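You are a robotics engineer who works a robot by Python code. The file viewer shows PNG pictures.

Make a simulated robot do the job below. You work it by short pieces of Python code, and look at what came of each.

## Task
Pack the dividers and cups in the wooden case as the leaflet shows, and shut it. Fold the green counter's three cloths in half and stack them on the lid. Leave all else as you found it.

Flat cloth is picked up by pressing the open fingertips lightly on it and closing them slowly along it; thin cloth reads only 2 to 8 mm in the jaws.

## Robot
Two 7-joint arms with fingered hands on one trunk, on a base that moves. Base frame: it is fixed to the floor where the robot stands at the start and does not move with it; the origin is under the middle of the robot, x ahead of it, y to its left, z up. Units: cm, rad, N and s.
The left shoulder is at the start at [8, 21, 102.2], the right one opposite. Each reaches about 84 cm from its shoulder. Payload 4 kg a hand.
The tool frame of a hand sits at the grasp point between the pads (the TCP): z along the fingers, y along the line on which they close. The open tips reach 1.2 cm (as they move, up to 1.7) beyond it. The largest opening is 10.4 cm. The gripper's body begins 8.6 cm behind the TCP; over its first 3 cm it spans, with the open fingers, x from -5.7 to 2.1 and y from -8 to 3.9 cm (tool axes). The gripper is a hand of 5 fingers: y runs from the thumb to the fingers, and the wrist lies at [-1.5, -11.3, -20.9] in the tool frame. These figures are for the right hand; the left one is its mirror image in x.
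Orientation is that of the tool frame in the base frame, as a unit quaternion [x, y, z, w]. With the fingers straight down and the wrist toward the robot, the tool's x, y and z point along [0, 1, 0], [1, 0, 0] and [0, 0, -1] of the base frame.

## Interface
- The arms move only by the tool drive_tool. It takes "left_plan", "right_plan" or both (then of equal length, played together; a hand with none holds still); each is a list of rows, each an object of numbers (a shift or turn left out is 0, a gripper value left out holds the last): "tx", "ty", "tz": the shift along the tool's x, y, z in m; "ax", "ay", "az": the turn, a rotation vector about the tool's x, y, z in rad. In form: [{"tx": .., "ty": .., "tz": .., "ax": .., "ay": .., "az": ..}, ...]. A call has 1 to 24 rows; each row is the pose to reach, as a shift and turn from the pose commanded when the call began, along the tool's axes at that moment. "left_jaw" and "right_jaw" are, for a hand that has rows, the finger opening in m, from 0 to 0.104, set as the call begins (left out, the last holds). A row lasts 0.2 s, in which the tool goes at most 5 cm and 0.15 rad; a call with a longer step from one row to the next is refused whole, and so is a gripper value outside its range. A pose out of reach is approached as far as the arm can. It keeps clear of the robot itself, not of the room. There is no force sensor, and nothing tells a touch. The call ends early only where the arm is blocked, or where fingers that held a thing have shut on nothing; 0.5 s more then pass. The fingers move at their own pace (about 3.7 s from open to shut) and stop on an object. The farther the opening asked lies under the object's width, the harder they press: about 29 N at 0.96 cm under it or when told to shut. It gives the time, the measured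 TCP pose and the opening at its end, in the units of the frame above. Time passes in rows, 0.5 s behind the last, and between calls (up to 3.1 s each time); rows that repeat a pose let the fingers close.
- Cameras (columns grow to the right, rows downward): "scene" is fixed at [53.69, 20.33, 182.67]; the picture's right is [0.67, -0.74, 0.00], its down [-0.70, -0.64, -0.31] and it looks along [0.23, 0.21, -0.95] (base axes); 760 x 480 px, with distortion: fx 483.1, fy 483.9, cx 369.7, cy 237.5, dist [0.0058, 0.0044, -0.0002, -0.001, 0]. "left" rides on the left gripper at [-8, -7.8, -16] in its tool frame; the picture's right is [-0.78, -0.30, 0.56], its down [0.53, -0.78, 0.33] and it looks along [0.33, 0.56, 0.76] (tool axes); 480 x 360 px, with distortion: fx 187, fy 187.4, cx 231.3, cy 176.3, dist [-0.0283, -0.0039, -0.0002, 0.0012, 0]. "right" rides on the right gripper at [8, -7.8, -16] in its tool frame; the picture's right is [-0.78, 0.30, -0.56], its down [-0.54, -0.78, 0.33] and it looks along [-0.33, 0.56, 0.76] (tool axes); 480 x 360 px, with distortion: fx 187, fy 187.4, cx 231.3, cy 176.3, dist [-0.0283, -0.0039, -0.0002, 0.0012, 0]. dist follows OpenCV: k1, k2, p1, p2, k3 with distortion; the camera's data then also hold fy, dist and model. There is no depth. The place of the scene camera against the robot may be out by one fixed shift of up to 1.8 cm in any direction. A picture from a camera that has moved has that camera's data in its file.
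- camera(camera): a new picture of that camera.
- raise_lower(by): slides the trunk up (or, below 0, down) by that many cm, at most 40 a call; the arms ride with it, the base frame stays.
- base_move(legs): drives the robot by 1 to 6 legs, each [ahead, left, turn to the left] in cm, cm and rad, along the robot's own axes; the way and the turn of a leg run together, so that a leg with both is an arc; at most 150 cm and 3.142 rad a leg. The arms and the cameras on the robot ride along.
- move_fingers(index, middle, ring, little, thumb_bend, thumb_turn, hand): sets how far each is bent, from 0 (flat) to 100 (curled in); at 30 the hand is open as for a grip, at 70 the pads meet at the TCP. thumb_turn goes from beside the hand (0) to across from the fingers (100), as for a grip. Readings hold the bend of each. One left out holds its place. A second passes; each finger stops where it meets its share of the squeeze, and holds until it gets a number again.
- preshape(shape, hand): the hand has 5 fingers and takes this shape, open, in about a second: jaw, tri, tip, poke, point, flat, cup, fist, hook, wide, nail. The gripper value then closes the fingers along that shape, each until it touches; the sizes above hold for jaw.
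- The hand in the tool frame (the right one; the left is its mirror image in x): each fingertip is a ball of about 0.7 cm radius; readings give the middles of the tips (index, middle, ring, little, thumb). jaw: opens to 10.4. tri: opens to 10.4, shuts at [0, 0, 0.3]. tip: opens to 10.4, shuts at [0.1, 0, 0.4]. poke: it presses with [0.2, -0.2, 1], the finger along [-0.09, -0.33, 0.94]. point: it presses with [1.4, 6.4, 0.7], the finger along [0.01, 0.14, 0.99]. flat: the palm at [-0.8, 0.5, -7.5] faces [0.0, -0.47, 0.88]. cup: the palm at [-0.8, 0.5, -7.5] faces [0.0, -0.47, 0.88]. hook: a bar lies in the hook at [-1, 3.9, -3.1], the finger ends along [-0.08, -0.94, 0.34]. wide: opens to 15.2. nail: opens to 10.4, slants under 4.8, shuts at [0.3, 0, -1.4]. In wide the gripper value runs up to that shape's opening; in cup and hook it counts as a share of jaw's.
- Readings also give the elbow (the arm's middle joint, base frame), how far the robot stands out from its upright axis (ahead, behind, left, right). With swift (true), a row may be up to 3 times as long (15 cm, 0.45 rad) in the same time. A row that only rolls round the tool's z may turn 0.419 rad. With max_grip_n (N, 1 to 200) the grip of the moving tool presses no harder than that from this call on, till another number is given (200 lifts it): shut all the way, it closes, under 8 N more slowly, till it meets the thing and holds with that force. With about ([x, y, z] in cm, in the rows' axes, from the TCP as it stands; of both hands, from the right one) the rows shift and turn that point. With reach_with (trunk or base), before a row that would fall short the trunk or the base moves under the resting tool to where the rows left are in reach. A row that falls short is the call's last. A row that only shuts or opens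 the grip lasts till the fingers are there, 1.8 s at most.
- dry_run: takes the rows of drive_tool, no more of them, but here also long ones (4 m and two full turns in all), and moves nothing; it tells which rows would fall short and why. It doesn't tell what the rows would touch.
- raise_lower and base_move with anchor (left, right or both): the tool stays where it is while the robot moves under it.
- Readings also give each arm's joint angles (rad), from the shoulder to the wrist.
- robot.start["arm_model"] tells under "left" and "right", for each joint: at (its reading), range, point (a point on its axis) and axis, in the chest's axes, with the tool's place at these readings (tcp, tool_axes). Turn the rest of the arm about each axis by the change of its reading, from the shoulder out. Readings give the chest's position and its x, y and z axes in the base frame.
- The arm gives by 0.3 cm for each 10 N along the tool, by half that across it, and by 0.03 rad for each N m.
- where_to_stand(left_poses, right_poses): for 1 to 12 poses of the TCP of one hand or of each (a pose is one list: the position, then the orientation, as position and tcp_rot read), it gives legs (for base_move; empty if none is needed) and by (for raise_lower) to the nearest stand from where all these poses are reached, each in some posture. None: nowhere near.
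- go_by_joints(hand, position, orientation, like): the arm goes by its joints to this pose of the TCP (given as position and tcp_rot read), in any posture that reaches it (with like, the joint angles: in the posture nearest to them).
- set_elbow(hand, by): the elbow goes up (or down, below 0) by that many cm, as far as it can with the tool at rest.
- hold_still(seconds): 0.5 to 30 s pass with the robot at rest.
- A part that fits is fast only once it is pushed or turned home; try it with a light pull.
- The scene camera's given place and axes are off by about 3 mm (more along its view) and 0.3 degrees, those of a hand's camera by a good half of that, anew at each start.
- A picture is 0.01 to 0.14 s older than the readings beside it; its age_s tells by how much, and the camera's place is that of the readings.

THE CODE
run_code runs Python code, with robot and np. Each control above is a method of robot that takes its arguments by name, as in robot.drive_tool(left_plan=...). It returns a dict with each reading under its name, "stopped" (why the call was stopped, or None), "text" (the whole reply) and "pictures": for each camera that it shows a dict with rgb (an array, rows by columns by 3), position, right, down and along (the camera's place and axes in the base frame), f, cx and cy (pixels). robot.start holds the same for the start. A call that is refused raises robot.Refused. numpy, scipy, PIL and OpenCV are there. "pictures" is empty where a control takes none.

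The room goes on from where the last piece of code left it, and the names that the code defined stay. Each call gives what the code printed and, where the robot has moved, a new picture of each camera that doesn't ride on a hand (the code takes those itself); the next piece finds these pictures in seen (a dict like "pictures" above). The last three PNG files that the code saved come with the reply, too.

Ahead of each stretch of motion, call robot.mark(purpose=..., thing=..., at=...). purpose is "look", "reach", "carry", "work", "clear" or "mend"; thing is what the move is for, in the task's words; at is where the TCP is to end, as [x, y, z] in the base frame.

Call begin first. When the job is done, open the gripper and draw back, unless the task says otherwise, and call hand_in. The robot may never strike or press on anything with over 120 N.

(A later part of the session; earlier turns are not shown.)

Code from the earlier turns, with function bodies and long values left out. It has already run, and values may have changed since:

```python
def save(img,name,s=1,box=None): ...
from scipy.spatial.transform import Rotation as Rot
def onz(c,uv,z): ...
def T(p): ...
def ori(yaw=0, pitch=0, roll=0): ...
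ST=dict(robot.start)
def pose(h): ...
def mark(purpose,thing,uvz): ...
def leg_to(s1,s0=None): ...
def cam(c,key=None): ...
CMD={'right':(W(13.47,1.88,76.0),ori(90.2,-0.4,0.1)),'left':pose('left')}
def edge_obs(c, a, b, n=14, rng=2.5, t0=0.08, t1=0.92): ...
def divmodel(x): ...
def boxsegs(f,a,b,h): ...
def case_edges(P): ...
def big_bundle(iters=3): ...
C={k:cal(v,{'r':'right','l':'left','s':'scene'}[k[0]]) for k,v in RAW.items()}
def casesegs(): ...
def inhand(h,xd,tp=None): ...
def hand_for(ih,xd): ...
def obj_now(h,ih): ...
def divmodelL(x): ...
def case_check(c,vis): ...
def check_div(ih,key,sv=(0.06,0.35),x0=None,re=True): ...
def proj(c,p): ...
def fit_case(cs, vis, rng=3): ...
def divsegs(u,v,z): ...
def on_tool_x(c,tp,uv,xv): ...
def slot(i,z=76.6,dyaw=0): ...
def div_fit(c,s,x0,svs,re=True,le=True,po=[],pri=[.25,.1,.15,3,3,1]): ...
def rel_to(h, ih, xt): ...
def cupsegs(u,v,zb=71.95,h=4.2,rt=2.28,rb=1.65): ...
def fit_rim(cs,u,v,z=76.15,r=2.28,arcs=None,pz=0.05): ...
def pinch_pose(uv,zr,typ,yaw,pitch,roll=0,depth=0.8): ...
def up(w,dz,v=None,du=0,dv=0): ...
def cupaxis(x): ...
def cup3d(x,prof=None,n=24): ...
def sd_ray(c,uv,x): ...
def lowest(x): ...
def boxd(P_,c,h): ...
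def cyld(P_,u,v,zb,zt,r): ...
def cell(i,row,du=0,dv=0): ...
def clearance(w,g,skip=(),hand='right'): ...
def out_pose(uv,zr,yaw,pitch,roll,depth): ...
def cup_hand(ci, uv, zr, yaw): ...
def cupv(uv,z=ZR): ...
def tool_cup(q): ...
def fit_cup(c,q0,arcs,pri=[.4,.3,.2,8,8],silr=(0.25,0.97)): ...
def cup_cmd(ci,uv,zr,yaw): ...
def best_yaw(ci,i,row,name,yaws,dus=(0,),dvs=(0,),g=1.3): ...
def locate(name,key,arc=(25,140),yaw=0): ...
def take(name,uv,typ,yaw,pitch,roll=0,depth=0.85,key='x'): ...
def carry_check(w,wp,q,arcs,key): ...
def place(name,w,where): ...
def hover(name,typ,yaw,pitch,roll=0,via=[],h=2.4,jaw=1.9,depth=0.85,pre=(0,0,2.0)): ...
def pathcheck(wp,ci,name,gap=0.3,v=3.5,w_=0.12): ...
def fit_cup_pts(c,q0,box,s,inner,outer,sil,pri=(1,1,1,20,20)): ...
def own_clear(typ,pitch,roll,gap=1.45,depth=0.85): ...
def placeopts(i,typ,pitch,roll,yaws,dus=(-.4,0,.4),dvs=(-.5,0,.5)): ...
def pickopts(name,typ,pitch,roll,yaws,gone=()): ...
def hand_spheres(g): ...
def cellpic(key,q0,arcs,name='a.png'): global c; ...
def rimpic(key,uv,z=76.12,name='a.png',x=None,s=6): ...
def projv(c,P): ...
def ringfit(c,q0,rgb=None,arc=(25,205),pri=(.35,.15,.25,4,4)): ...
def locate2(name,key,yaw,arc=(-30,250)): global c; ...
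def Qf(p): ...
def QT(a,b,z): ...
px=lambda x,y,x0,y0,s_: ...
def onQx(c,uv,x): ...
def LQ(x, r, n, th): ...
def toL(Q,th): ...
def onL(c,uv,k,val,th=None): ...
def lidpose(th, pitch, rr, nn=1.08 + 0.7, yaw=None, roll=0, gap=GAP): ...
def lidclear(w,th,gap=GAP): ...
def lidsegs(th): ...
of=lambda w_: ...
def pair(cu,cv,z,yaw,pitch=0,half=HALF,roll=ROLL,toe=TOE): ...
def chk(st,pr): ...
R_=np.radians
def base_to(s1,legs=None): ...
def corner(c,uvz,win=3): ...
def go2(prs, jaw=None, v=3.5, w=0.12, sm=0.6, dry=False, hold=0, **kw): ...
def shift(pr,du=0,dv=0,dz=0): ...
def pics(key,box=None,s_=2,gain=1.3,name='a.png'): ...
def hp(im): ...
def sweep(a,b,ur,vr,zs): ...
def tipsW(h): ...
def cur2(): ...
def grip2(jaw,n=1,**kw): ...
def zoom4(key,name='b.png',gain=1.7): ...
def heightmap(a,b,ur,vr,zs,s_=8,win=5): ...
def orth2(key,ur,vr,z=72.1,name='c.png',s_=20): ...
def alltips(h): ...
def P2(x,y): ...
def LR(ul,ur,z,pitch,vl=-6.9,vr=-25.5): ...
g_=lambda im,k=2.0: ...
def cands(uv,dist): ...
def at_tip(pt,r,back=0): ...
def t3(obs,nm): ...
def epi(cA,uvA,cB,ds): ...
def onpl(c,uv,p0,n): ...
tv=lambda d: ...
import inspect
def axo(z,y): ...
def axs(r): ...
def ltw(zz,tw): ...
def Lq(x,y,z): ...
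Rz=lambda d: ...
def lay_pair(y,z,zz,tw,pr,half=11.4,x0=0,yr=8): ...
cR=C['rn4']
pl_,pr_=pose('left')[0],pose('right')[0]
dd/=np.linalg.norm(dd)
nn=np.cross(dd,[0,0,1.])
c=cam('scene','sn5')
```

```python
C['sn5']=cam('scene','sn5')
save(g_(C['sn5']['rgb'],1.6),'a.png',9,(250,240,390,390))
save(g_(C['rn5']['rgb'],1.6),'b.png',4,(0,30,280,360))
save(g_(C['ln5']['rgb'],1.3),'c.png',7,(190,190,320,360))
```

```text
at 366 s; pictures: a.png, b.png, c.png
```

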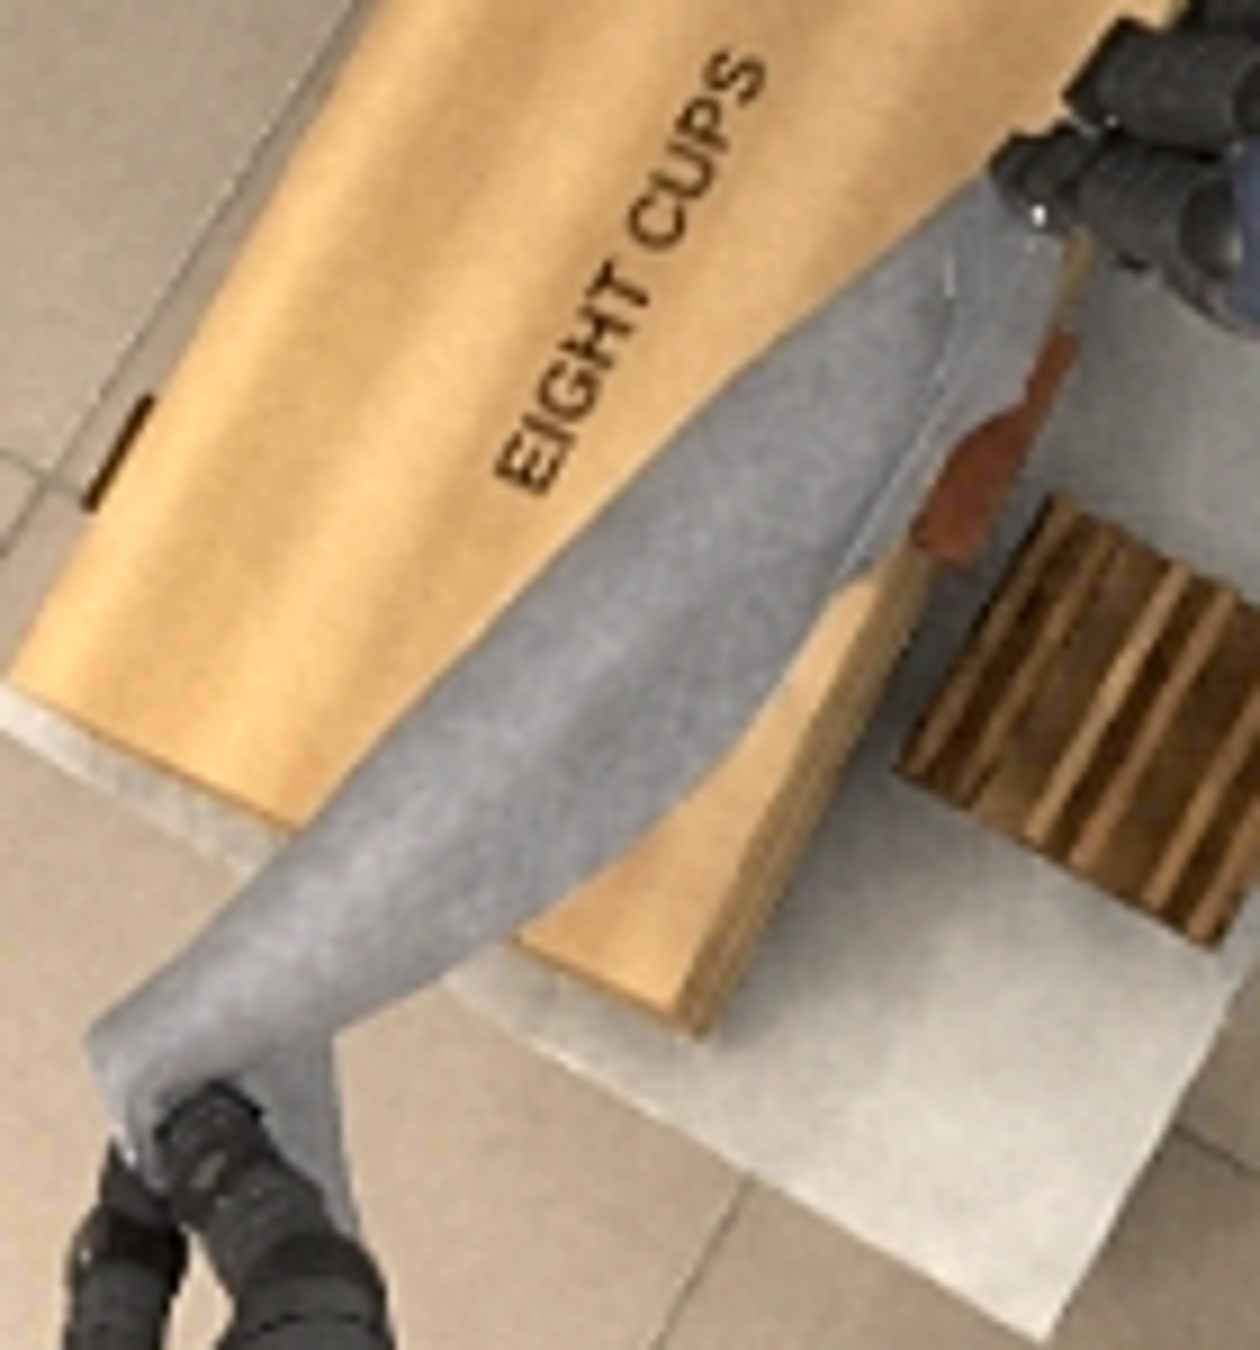

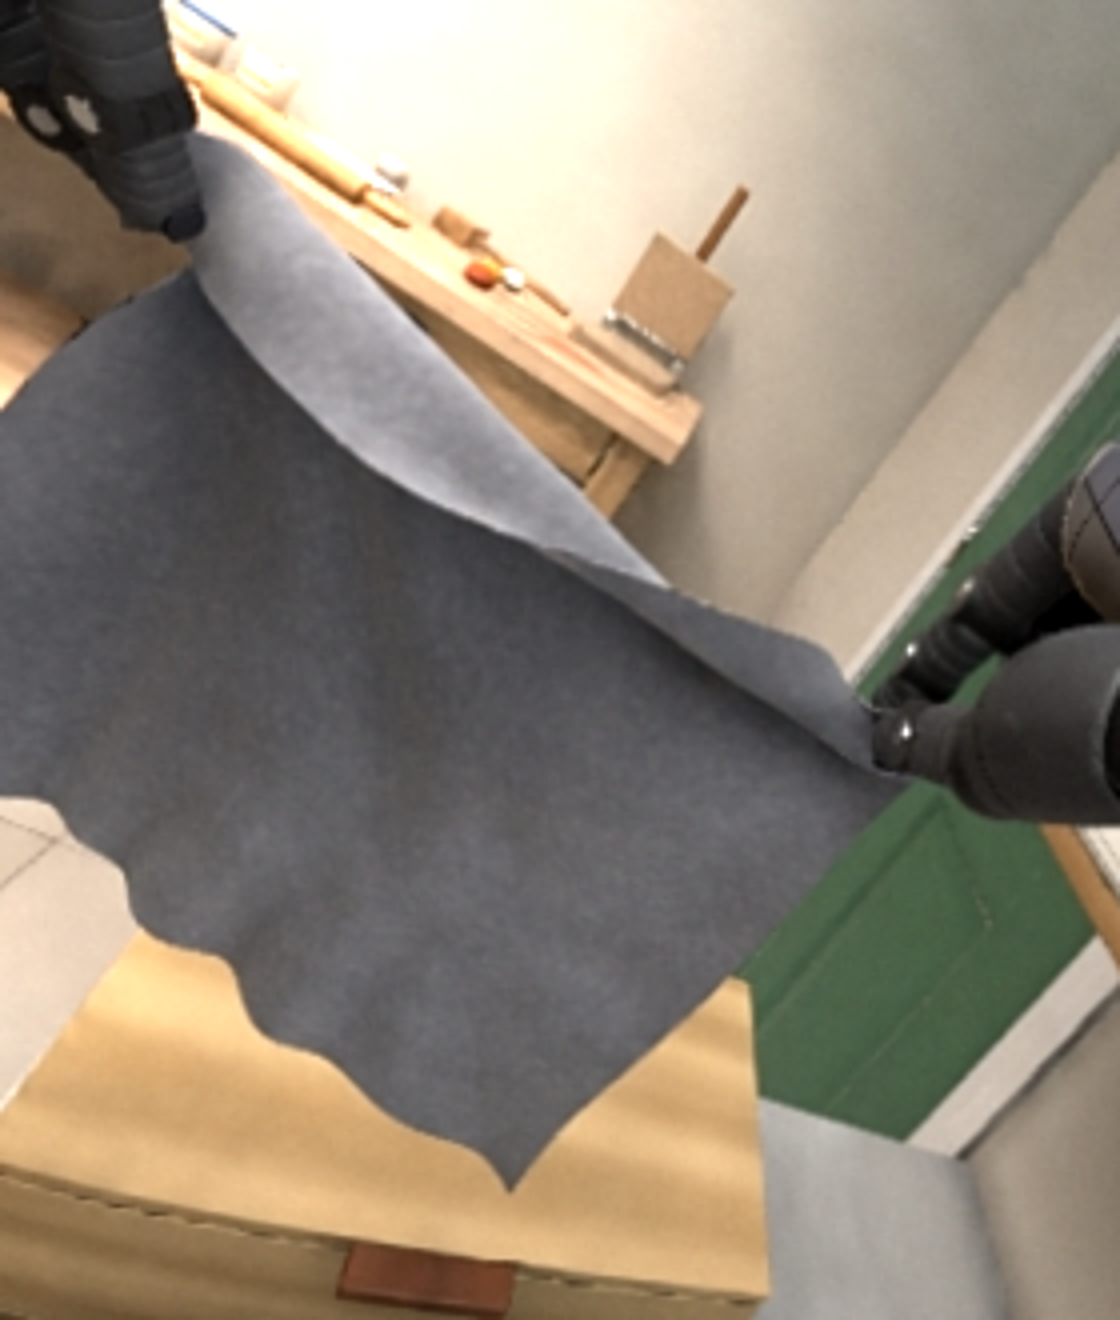

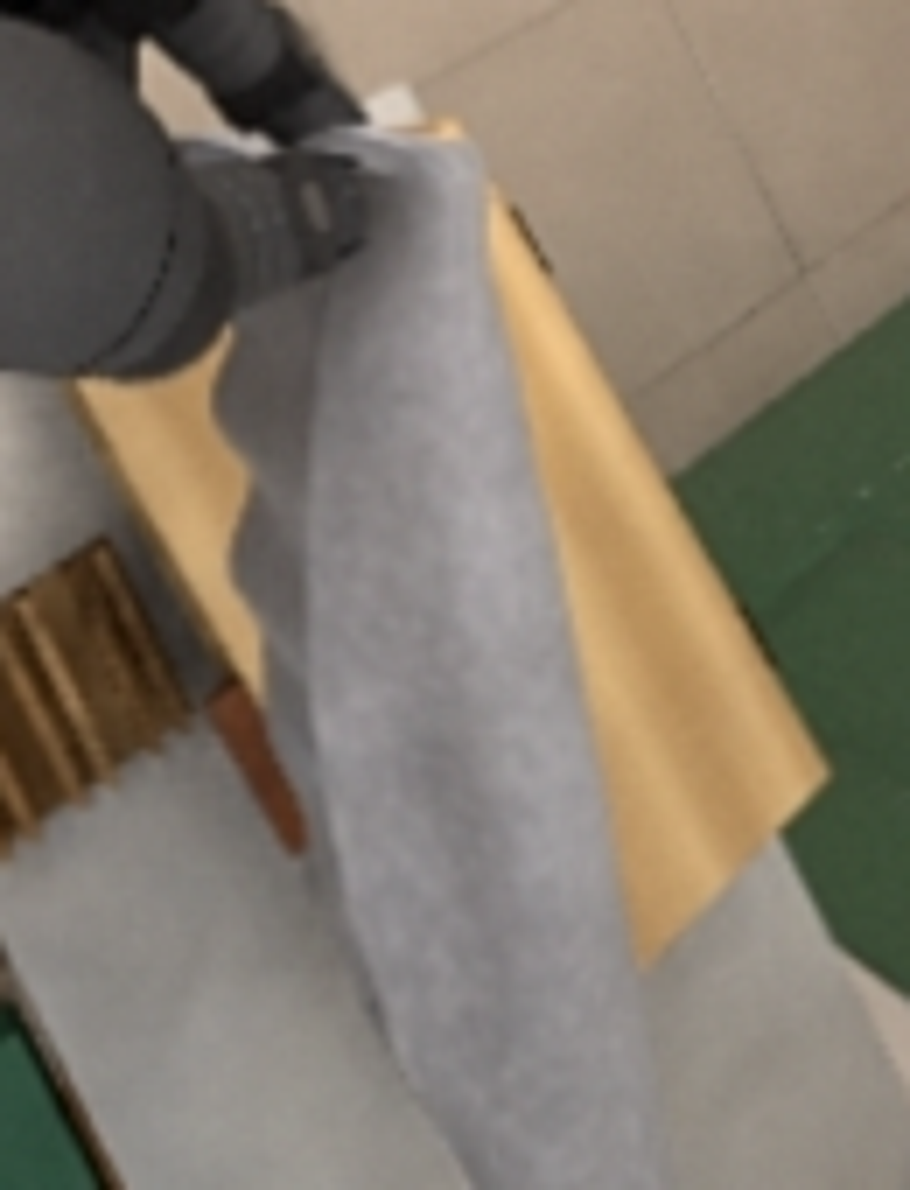

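```python
S,R5,L5=C['sn5'],C['rn5'],C['ln5']
fs=lambda x,y:px(x,y,250,240,9);fr=lambda x,y:px(x,y,0,30,4);fl=lambda x,y:px(x,y,190,190,7)
pl_,pr_=pose('left')[0],pose('right')[0]
dd=(pl_-pr_);dd/=np.linalg.norm(dd);nn=np.cross(dd,[0,0,1.])
for nm,ob in [('BR',[(S,fs(1022,400)),(R5,fr(511,1190))]),('bumpA',[(L5,fl(230,560)),(R5,fr(255,1022))]),('bumpB',[(L5,fl(210,400)),(R5,fr(135,920))]),('valley',[(L5,fl(248,470)),(R5,fr(228,962))]),('hem',[(S,fs(90,1040)),(R5,fr(205,135)),(L5,fl(470,145))])]:
    p=t3(ob,nm);print('    along',((p-pr_)@dd).round(1),'fwd',((p-pr_)@nn).round(1),'dz',(p-pr_)[2].round(1))
```

```text
BR [16.29  9.71 88.3 ] [[0.0, -0.0], [-0.1, 0.0]] d 21.8
    along -0.0 fwd 1.6 dz -21.7
bumpA [ 6.8  11.34 89.91] [[0.2, 0.1], [-0.5, 0.1]] d 22.3
    along 9.6 fwd 1.2 dz -20.1
bumpB [ 2.44 12.71 90.52] [[-0.0, -0.0], [0.1, -0.0]] d 24.1
    along 14.1 fwd 1.6 dz -19.5
valley [ 5.08 13.   89.73] [[0.6, 0.3], [-1.4, 0.3]] d 23.5
    along 11.6 fwd 2.4 dz -20.3
hem [ -4.38  14.27 111.38] [[1.4, 2.7], [7.4, 3.1], [-0.7, -2.7]] d 21.2
    along 21.1 fwd 1.7 dz 1.4
at 366 s; pictures: none, as the robot has not moved
```

```python
def lp(y,zl,zr,zz,tw,pr=45,half=11.25,x0=0,yr=4,dy=0):
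    return {'left':(Lq(x0-half,y+dy,zl),ltw(zz,tw)),'right':(Lq(x0+half,y,zr),ori(93.5+yr,pr,0))}
print(axs(CMD['left'][1]).round(2))
ZZ=(0.5,0.6,-0.62)
A0=lp(-8.8,103.6,105,ZZ,135)
A1=lp(5.5,90.5,91.5,ZZ,145)
A2=lp(-5.3,83.6,83.6,(0.52,0.5,-0.69),160)
mid=lp(-8.8,107,108,ZZ,130,half=11,x0=-3)
go2([mid,A0],dry=True);go2([mid,A0,A1,A2],dry=True)
```

```text
[[ 0.12 -0.74 -0.66]
 [-0.85  0.27 -0.45]
 [ 0.51  0.61 -0.6 ]]
DRY 6 rows: every row is in reach
DRY 15 rows: every row is in reach
at 366 s; pictures: scene
```

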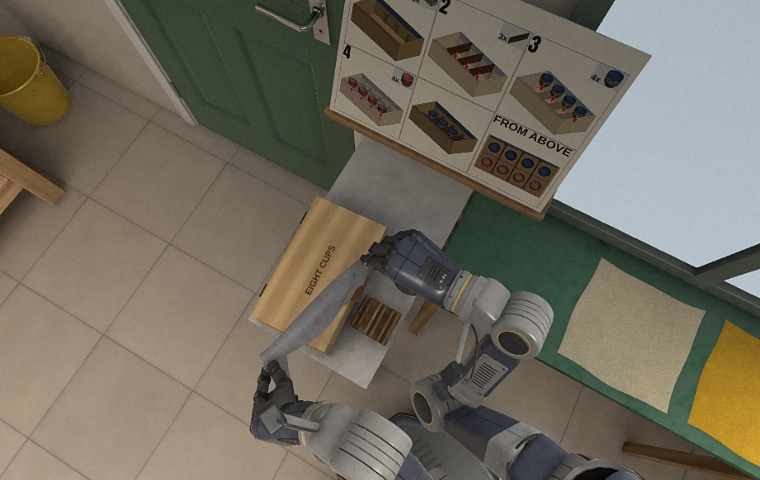

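```python
for xy in [(553,325),(545,300),(530,291),(510,342),(417,230)]:
    print(xy,T(onz(S,xy,112)),T(onz(S,xy,118)))
print('wrist',T(pose('right')[0]+pose('right')[1].apply([-1.5,-11.3,-20.9])))
```

```text
(553, 325) [ 19.69 -19.83 112.  ] [ 17.85 -18.27 118.  ]
(545, 300) [ 22.48 -17.45 112.  ] [ 20.4  -16.09 118.  ]
(530, 291) [ 22.65 -15.02 112.  ] [ 20.56 -13.88 118.  ]
(510, 342) [ 14.53 -15.43 112.  ] [ 13.13 -14.25 118.  ]
(417, 230) [ 23.02   3.72 112.  ] [ 20.89   3.24 118.  ]
wrist [ 16.41 -14.61 116.88]
at 366 s; pictures: none, as the robot has not moved
```

```python
YR=-6
A0=lp(-8.8,103.6,105,ZZ,135,yr=YR);mid=lp(-9.3,107,108,ZZ,130,half=11,x0=-3,yr=YR)
mark('carry','grey cloth',A0['right'][0])
r=go2([mid,(A0,1.8)],v=2.2)
pics('n6');C['sn6']=cam('scene','sn6')
save(g_(C['sn6']['rgb'],1.5),'b.png',6,(240,170,440,390))
```

```text
left uvz [  5.17  10.6  103.6 ] ypr [172.07 -33.63 -41.43] gap 0.0 elbow [-10.24 -23.98 104.3 ] q [-1.442, 1.347, 0.887, 1.422, -1.634, -1.763, 2.395] t 368.5
   err [-0.01 -0.06  0.  ] [-0.01  0.26  0.  ]
right uvz [ 27.65  12.02 105.  ] ypr [87.78 45.02 -0.2 ] gap 0.0 elbow [  8.03 -13.87  89.6 ] q [-0.031, 0.775, 0.609, 1.772, 0.702, -1.501, -0.768] t 368.5
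   err [ 0.01 -0.02  0.  ] [-0.02 -0.   -0.2 ]
at 369 s; pictures: scene, a.png, b.png
```

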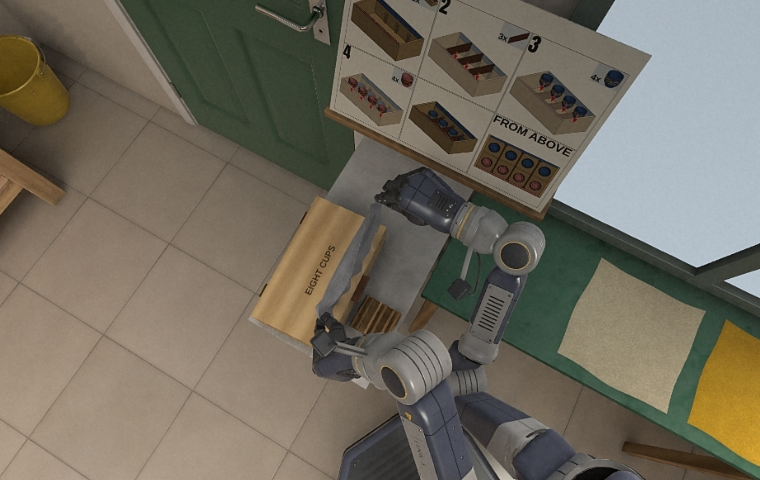

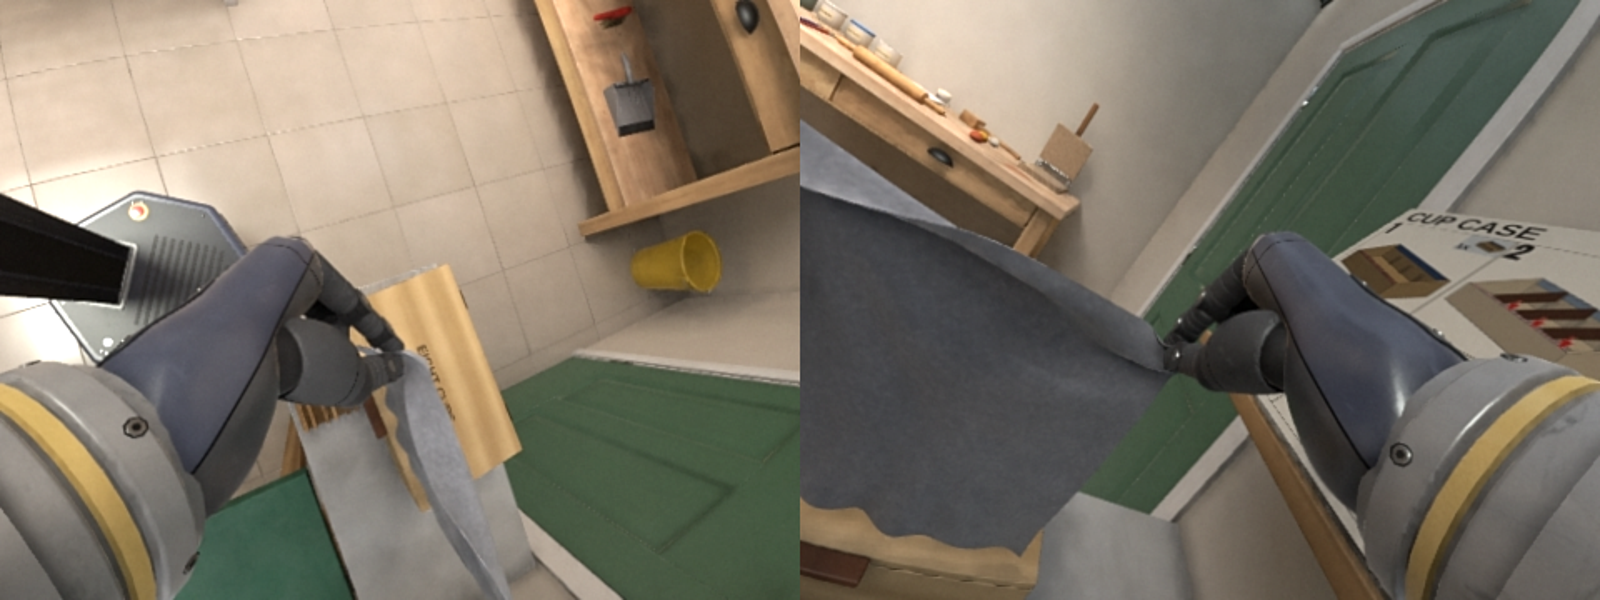

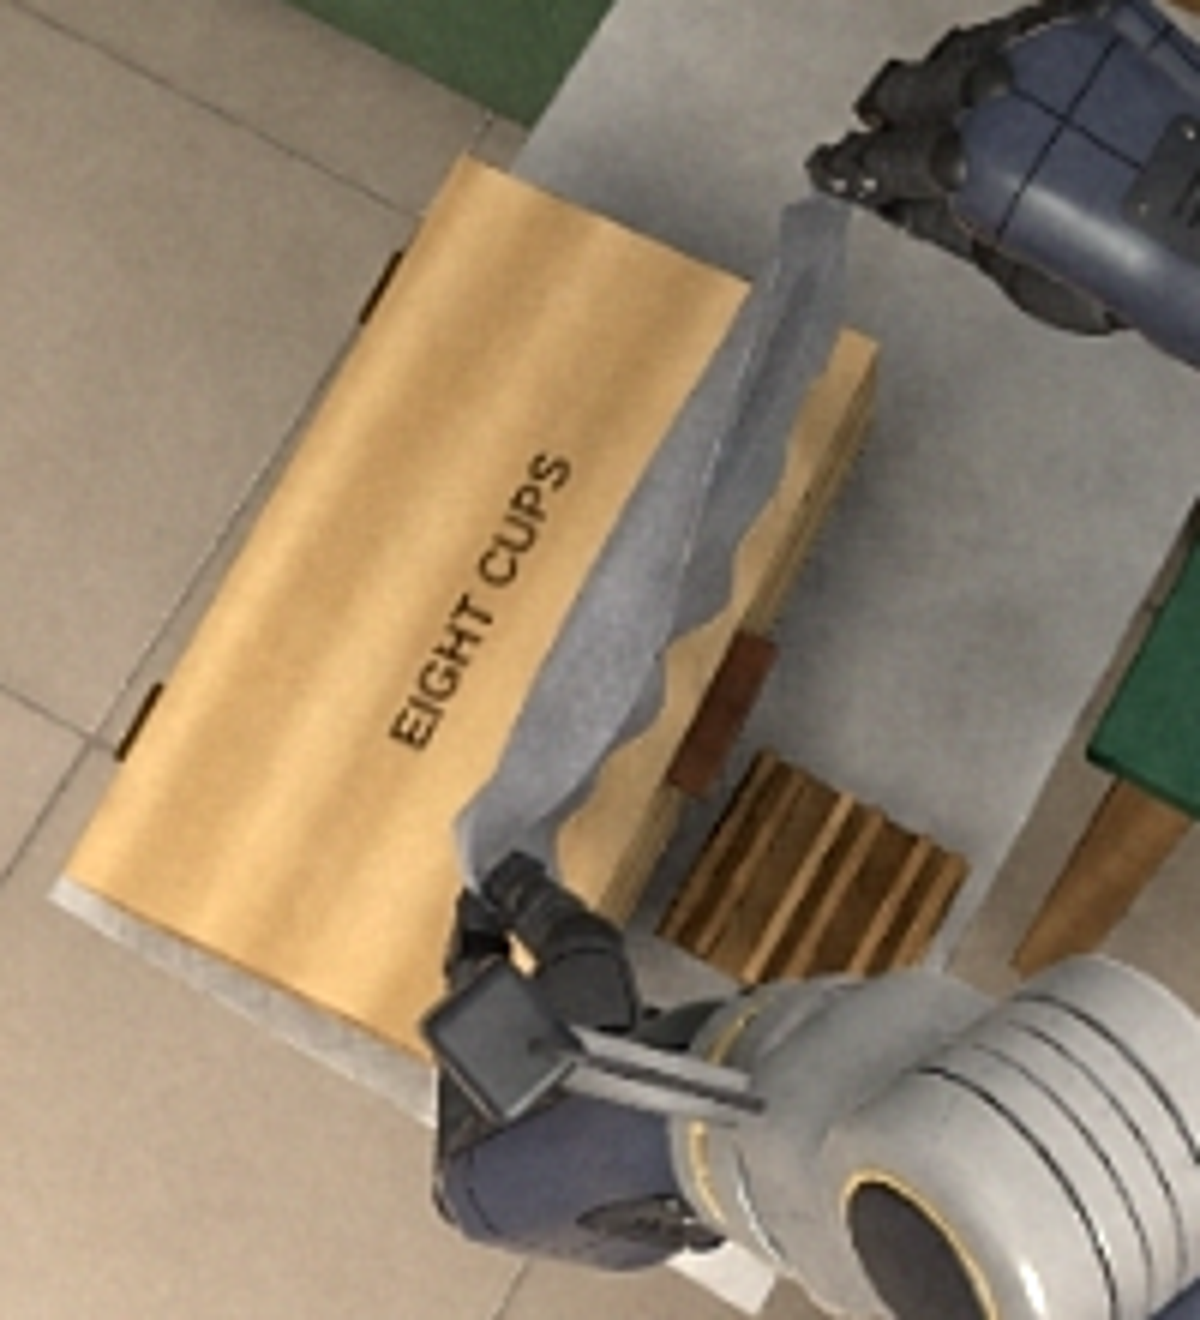

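```python
S,R5,L5=C['sn6'],C['rn6'],C['ln6']
fs=lambda x,y:px(x,y,240,170,6)
def toQ(p):
    t=T(p);a=R_(3.54);d=t[:2]-[15.87,20.13];return np.array([d[0]*np.cos(a)+d[1]*np.sin(a),-d[0]*np.sin(a)+d[1]*np.cos(a),t[2]]).round(2)
for nm,ob in [('BR',[(S,fs(828,375)),(R5,P2(1021,557))]),('b1',[(S,fs(785,470)),(R5,P2(952,545))]),('b2',[(S,fs(730,600)),(R5,P2(885,533))]),('v2',[(S,fs(672,640)),(R5,P2(858,508))]),('b3',[(S,fs(660,705)),(R5,P2(820,507))])]:
    p=t3(ob,nm);print('    ',toQ(p))
for xy in [(590,795),(555,860),(875,345),(468,155),(65,875)]: print(xy,toQ(onz(S,fs(*xy),83.2)),toQ(onz(S,fs(*xy),81.7)))
```

```text
BR [28.94 13.25 82.72] [[0.3, -0.4], [-0.8, -0.1]] d 22.3
     [12.62 -7.67 82.72]
b1 [24.18 12.62 83.54] [[-0.7, 2.5], [5.3, -0.6]] d 21.7
     [ 7.83 -8.   83.54]
b2 [19.5  12.05 83.71] [[-0.0, 0.8], [1.8, -0.4]] d 22.8
     [ 3.12 -8.29 83.71]
v2 [17.26 13.07 83.73] [[0.0, 0.9], [2.2, -0.4]] d 23.7
     [ 0.95 -7.13 83.73]
b3 [15.23 12.39 83.64] [[0.0, 0.2], [0.5, -0.1]] d 24.7
     [-1.12 -7.69 83.64]
(590, 795) [-4.84 -6.83 83.2 ] [-4.63 -6.62 81.7 ]
(555, 860) [-7.33 -6.76 83.2 ] [-7.16 -6.55 81.7 ]
(875, 345) [14.13 -8.76 83.2 ] [14.63 -8.58 81.7 ]
(468, 155) [14.4   7.84 83.2 ] [14.9   8.28 81.7 ]
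(65, 875) [-14.91   7.98  83.2 ] [-14.85   8.42  81.7 ]
at 369 s; pictures: none, as the robot has not moved
```

```python
f_=lambda y,d,tw,dl=1.4:lp(y,105-dl-d,105-d,ZZ,tw,yr=YR+0.5*d)
wp=[(f_(-7.7,1.7,136),0.7),(f_(-5.8,2.9,137),0.8),(f_(-2.5,5.6,139),1.1),(f_(6.0,14.6,146),1.5)]
mark('work','grey cloth',wp[-1][0]['right'][0])
r=go2(wp)
pics('n7');C['sn7']=cam('scene','sn7')
save(g_(C['sn7']['rgb'],1.5),'b.png',6,(220,150,420,370))
```

```text
left uvz [ 4.23 25.49 88.92] ypr [-177.11  -40.33  -35.14] gap 0.0 elbow [ -9.16 -14.37 100.6 ] q [-1.091, 1.201, 1.148, 1.237, -1.34, -1.419, 2.487] t 373.2
   err [-0.04  0.06 -0.08] [-0.14  0.    0.08]
right uvz [26.67 26.8  90.42] ypr [94.68 45.14  0.05] gap 0.0 elbow [  6.49 -13.39  89.6 ] q [-0.11, 0.773, 0.581, 1.105, 0.885, -1.038, -1.253] t 373.2
   err [-0.06 -0.02  0.02] [-0.14 -0.04  0.09]
at 373 s; pictures: scene, a.png, b.png
```

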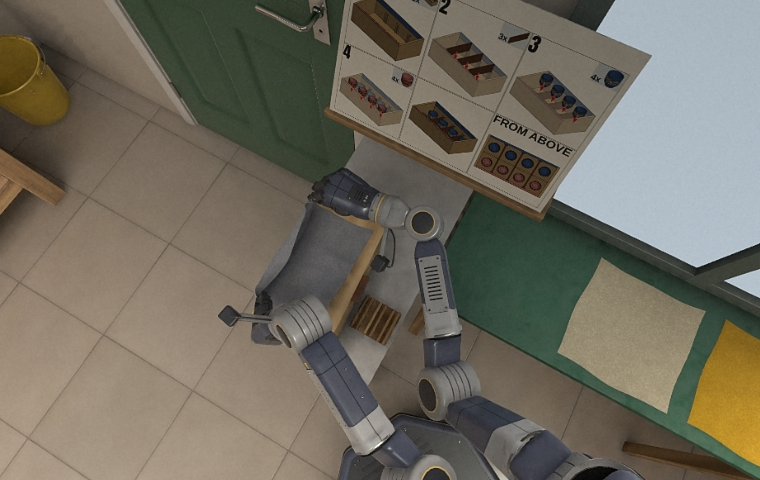

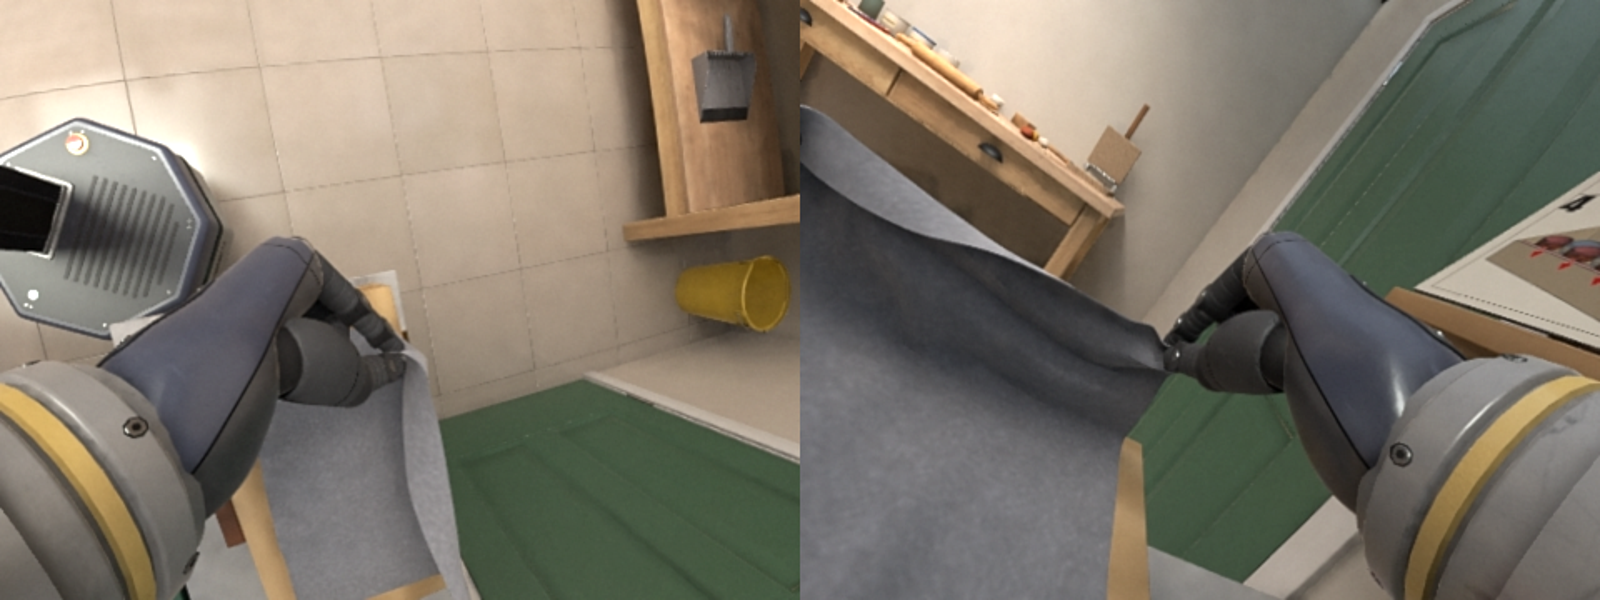

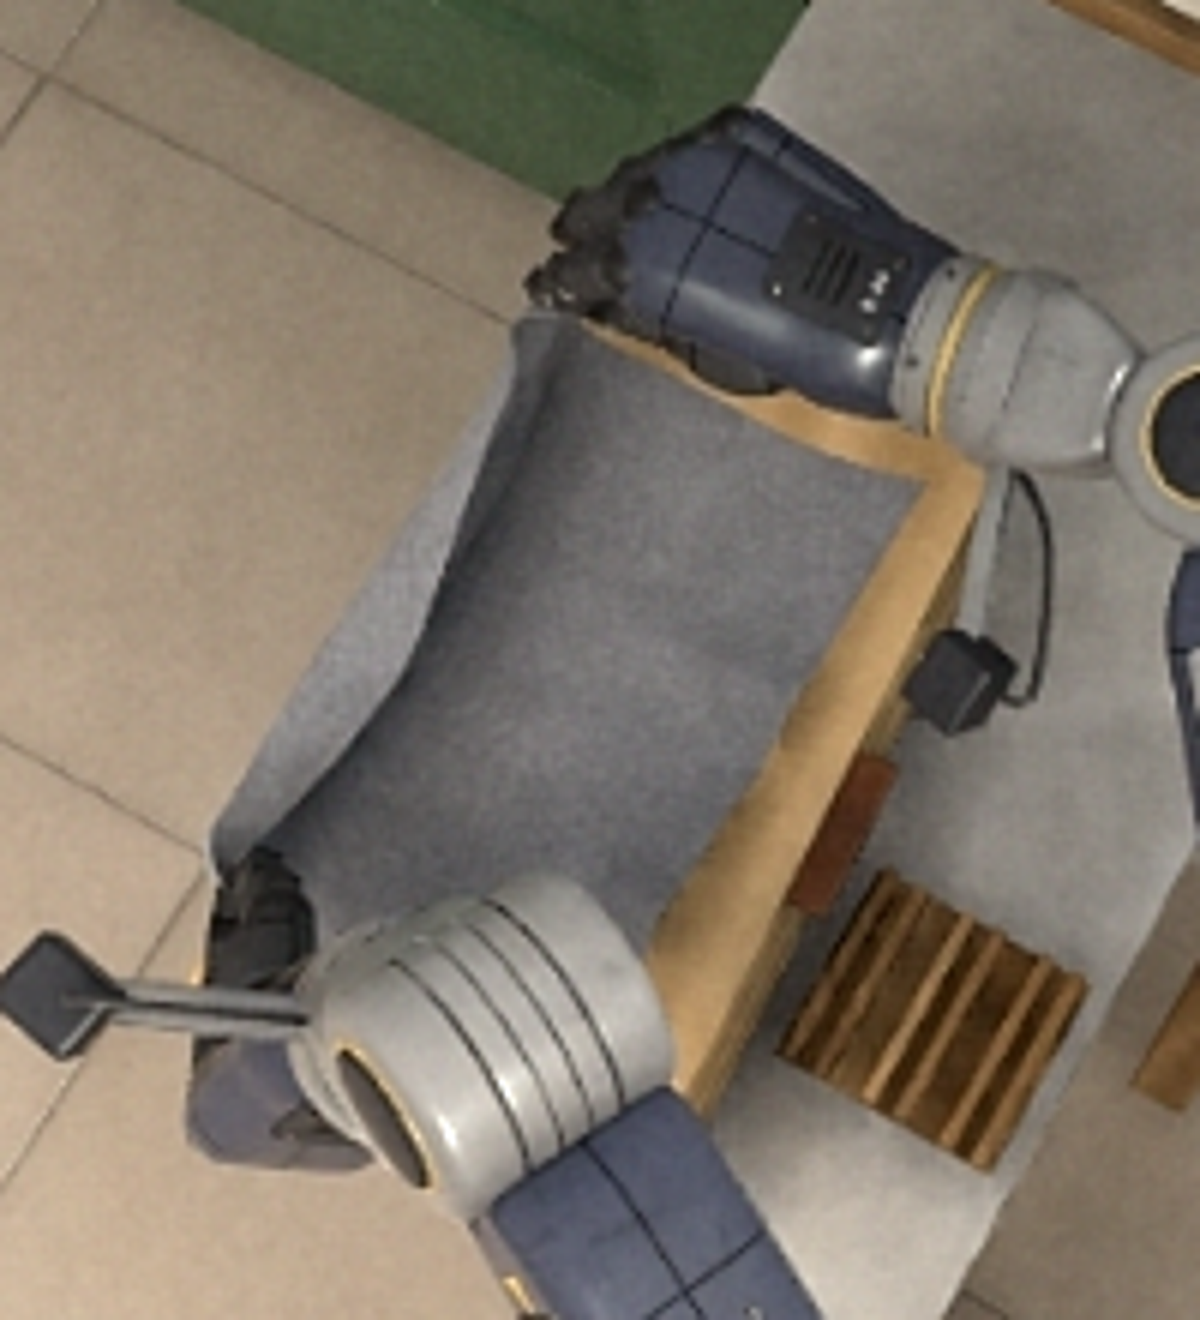

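```python
S,R5,L5=C['sn7'],C['rn7'],C['ln7']
fs=lambda x,y:px(x,y,220,150,6)
for xy in [(927,482),(870,580),(805,690),(760,780),(700,865),(655,935),(800,440),(700,385),(985,472)]: print(xy,toQ(onz(S,fs(*xy),81.85)))
for xy in [(262,440),(275,520),(295,590),(370,598),(440,578)]: print('L',xy,toQ(onz(L5,P2(*xy),81.85)))
print(toQ(pose('left')[0]),toQ(pose('right')[0]))
for h in ('left','right'): print(h,np.array([toQ(np.array(t)) for t in ST[h+'_fingertips']]))
```

```text
(927, 482) [12.92 -6.64 81.85]
(870, 580) [ 8.67 -6.39 81.85]
(805, 690) [ 4.   -6.07 81.85]
(760, 780) [ 0.38 -6.08 81.85]
(700, 865) [-3.23 -5.54 81.85]
(655, 935) [-6.09 -5.24 81.85]
(800, 440) [12.39 -1.76 81.85]
(700, 385) [12.74  2.51 81.85]
(985, 472) [14.18 -8.38 81.85]
L (262, 440) [-5.27 -5.09 81.85]
L (275, 520) [ 1.8  -6.11 81.85]
L (295, 590) [ 8.81 -6.48 81.85]
L (370, 598) [12.44 -0.62 81.85]
L (440, 578) [13.36  6.07 81.85]
[-11.28   6.06  88.92] [11.19  5.99 90.42]
left [[-75.51 -24.67   0.38]
 [-74.61 -25.46  -5.9 ]
 [-73.19 -26.06  -6.59]
 [-72.   -26.66  -6.93]
 [-75.3  -25.67   0.33]]
right [[-75.13 -24.57   0.41]
 [-76.35 -24.92  -5.92]
 [-77.96 -24.74  -6.58]
 [-79.12 -24.5   -6.96]
 [-75.78 -25.3    0.4 ]]
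at 373 s; pictures: none, as the robot has not moved
```

```python
Z2=(0.45,0.46,-0.76)
g_p=lambda y,zl,zr,zz,tw,pr,dy:lp(y,zl,zr,zz,tw,pr=pr,yr=3,dy=dy,x0=0.1)
wp=[(g_p(2,87.9,88.9,ZZ,150,43,0.3),1.2),(g_p(-1.5,85.9,86.5,(0.48,0.53,-0.69),154,39,0.6),1.2),(g_p(-3.7,84.5,84.7,Z2,158,34,0.8),1.0),(g_p(-4.8,83.9,83.9,Z2,158,32,0.9),0.7)]
d=go2(wp,dry=True)
if 'every row is in reach' in d['text']:
    mark('work','grey cloth',wp[-1][0]['right'][0])
    r=go2(wp)
    pics('n8');C['sn8']=cam('scene','sn8')
    save(g_(C['sn8']['rgb'],1.5),'b.png',6,(220,170,420,390))
```

```text
DRY 14 rows: every row is in reach
left uvz [ 4.95 15.51 83.87] ypr [-162.59  -36.96  -17.91] gap 0.0 elbow [ -9.97 -18.6  100.3 ] q [-1.241, 1.183, 1.241, 1.265, -1.3, -1.599, 2.616] t 376.5
   err [-0.04 -0.03 -0.03] [ 0.22 -0.11  0.2 ]
right uvz [27.45 16.01 83.95] ypr [96.25 32.06  0.08] gap 0.0 elbow [  5.98 -18.1   86.2 ] q [-0.03, 0.581, 0.586, 1.344, 0.778, -1.302, -1.171] t 376.5
   err [-0.04 -0.03  0.05] [-0.06 -0.05  0.21]
at 377 s; pictures: scene, a.png, b.png
```

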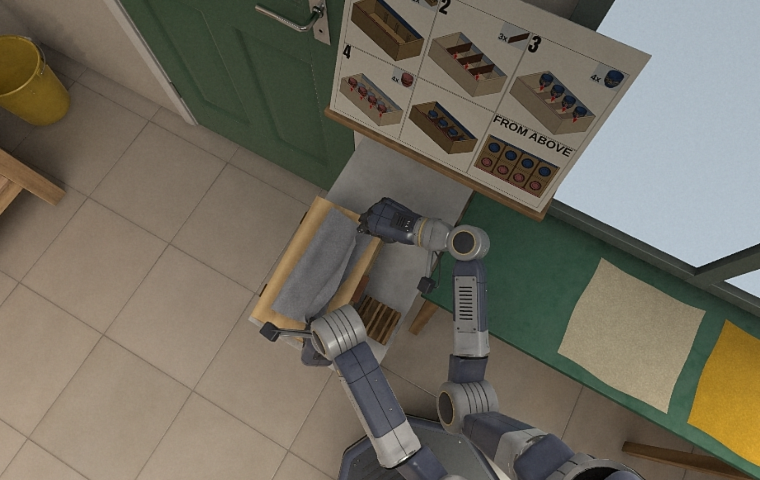

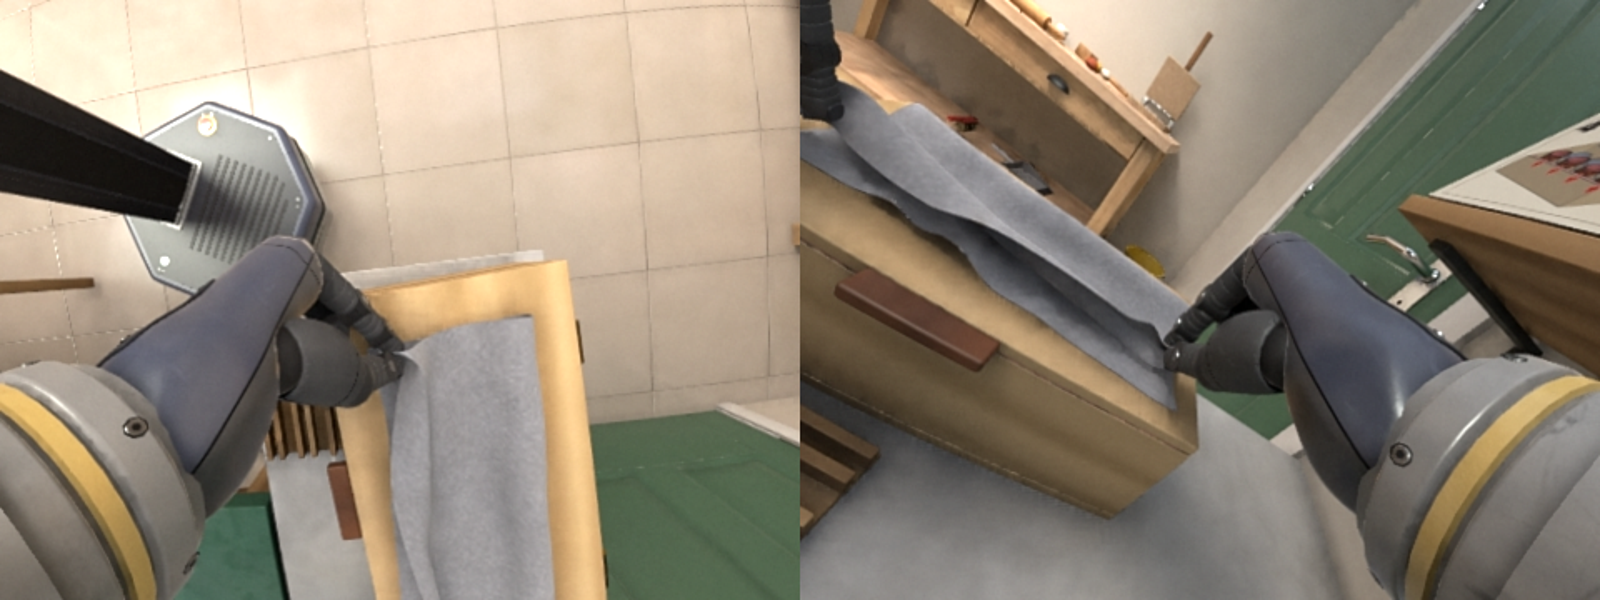

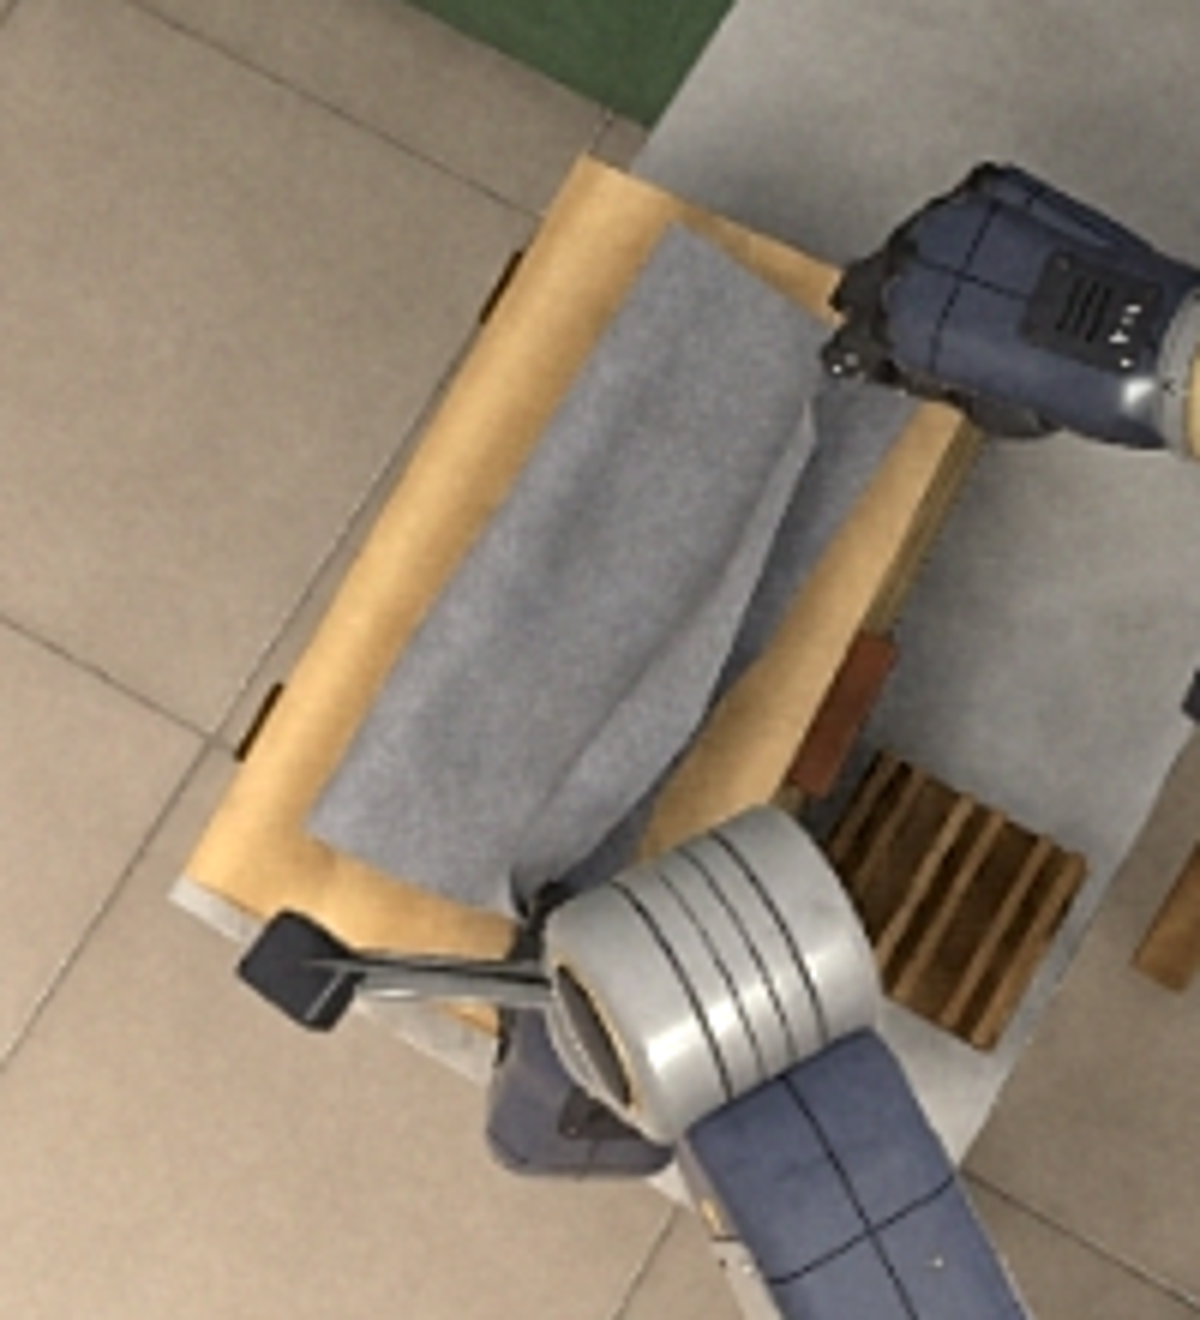

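```python
S,R5,L5=C['sn8'],C['rn8'],C['ln8']
fs=lambda x,y:px(x,y,220,170,6)
for nm,xy,z in [('foldR',(678,222),82.3),('foldM',(490,520),82.3),('foldL',(305,833),82.3),('low',(918,402),81.85),('low',(830,540),81.85),('low',(755,665),81.85),('low',(690,750),81.85),('low',(640,850),81.85),('top',(812,435),84),('top',(760,570),83.6),('top',(705,720),83.3),('top',(620,825),83.3),('top',(545,880),83.5),('crease',(700,600),82.3),('crease',(560,790),82.3),('sideL',(500,905),82.5),('sideR',(830,325),82.3)]: print(nm,xy,toQ(onz(S,fs(*xy),z)))
save(g_(R5['rgb'],1.7),'a.png',5,(0,40,260,270))
save(g_(L5['rgb'],1.3),'b.png',7,(200,170,350,360))
```

```text
foldR (678, 222) [13.76  3.89 82.3 ]
foldM (490, 520) [ 0.73  4.77 82.3 ]
foldL (305, 833) [-11.86   5.25  82.3 ]
low (918, 402) [11.4  -7.   81.85]
low (830, 540) [ 5.37 -6.39 81.85]
low (755, 665) [ 0.14 -6.   81.85]
low (690, 750) [-3.54 -5.31 81.85]
low (640, 850) [-7.39 -5.32 81.85]
top (812, 435) [ 8.03 -4.45 84.  ]
top (760, 570) [ 2.92 -4.91 83.6 ]
top (705, 720) [-2.6  -5.53 83.3 ]
top (620, 825) [-7.09 -4.55 83.3 ]
top (545, 880) [-9.86 -3.15 83.5 ]
crease (700, 600) [ 1.32 -3.28 82.3 ]
crease (560, 790) [-6.78 -1.96 82.3 ]
sideL (500, 905) [-11.17  -1.98  82.5 ]
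sideR (830, 325) [12.54 -2.91 82.3 ]
at 377 s; pictures: a.png, b.png
```

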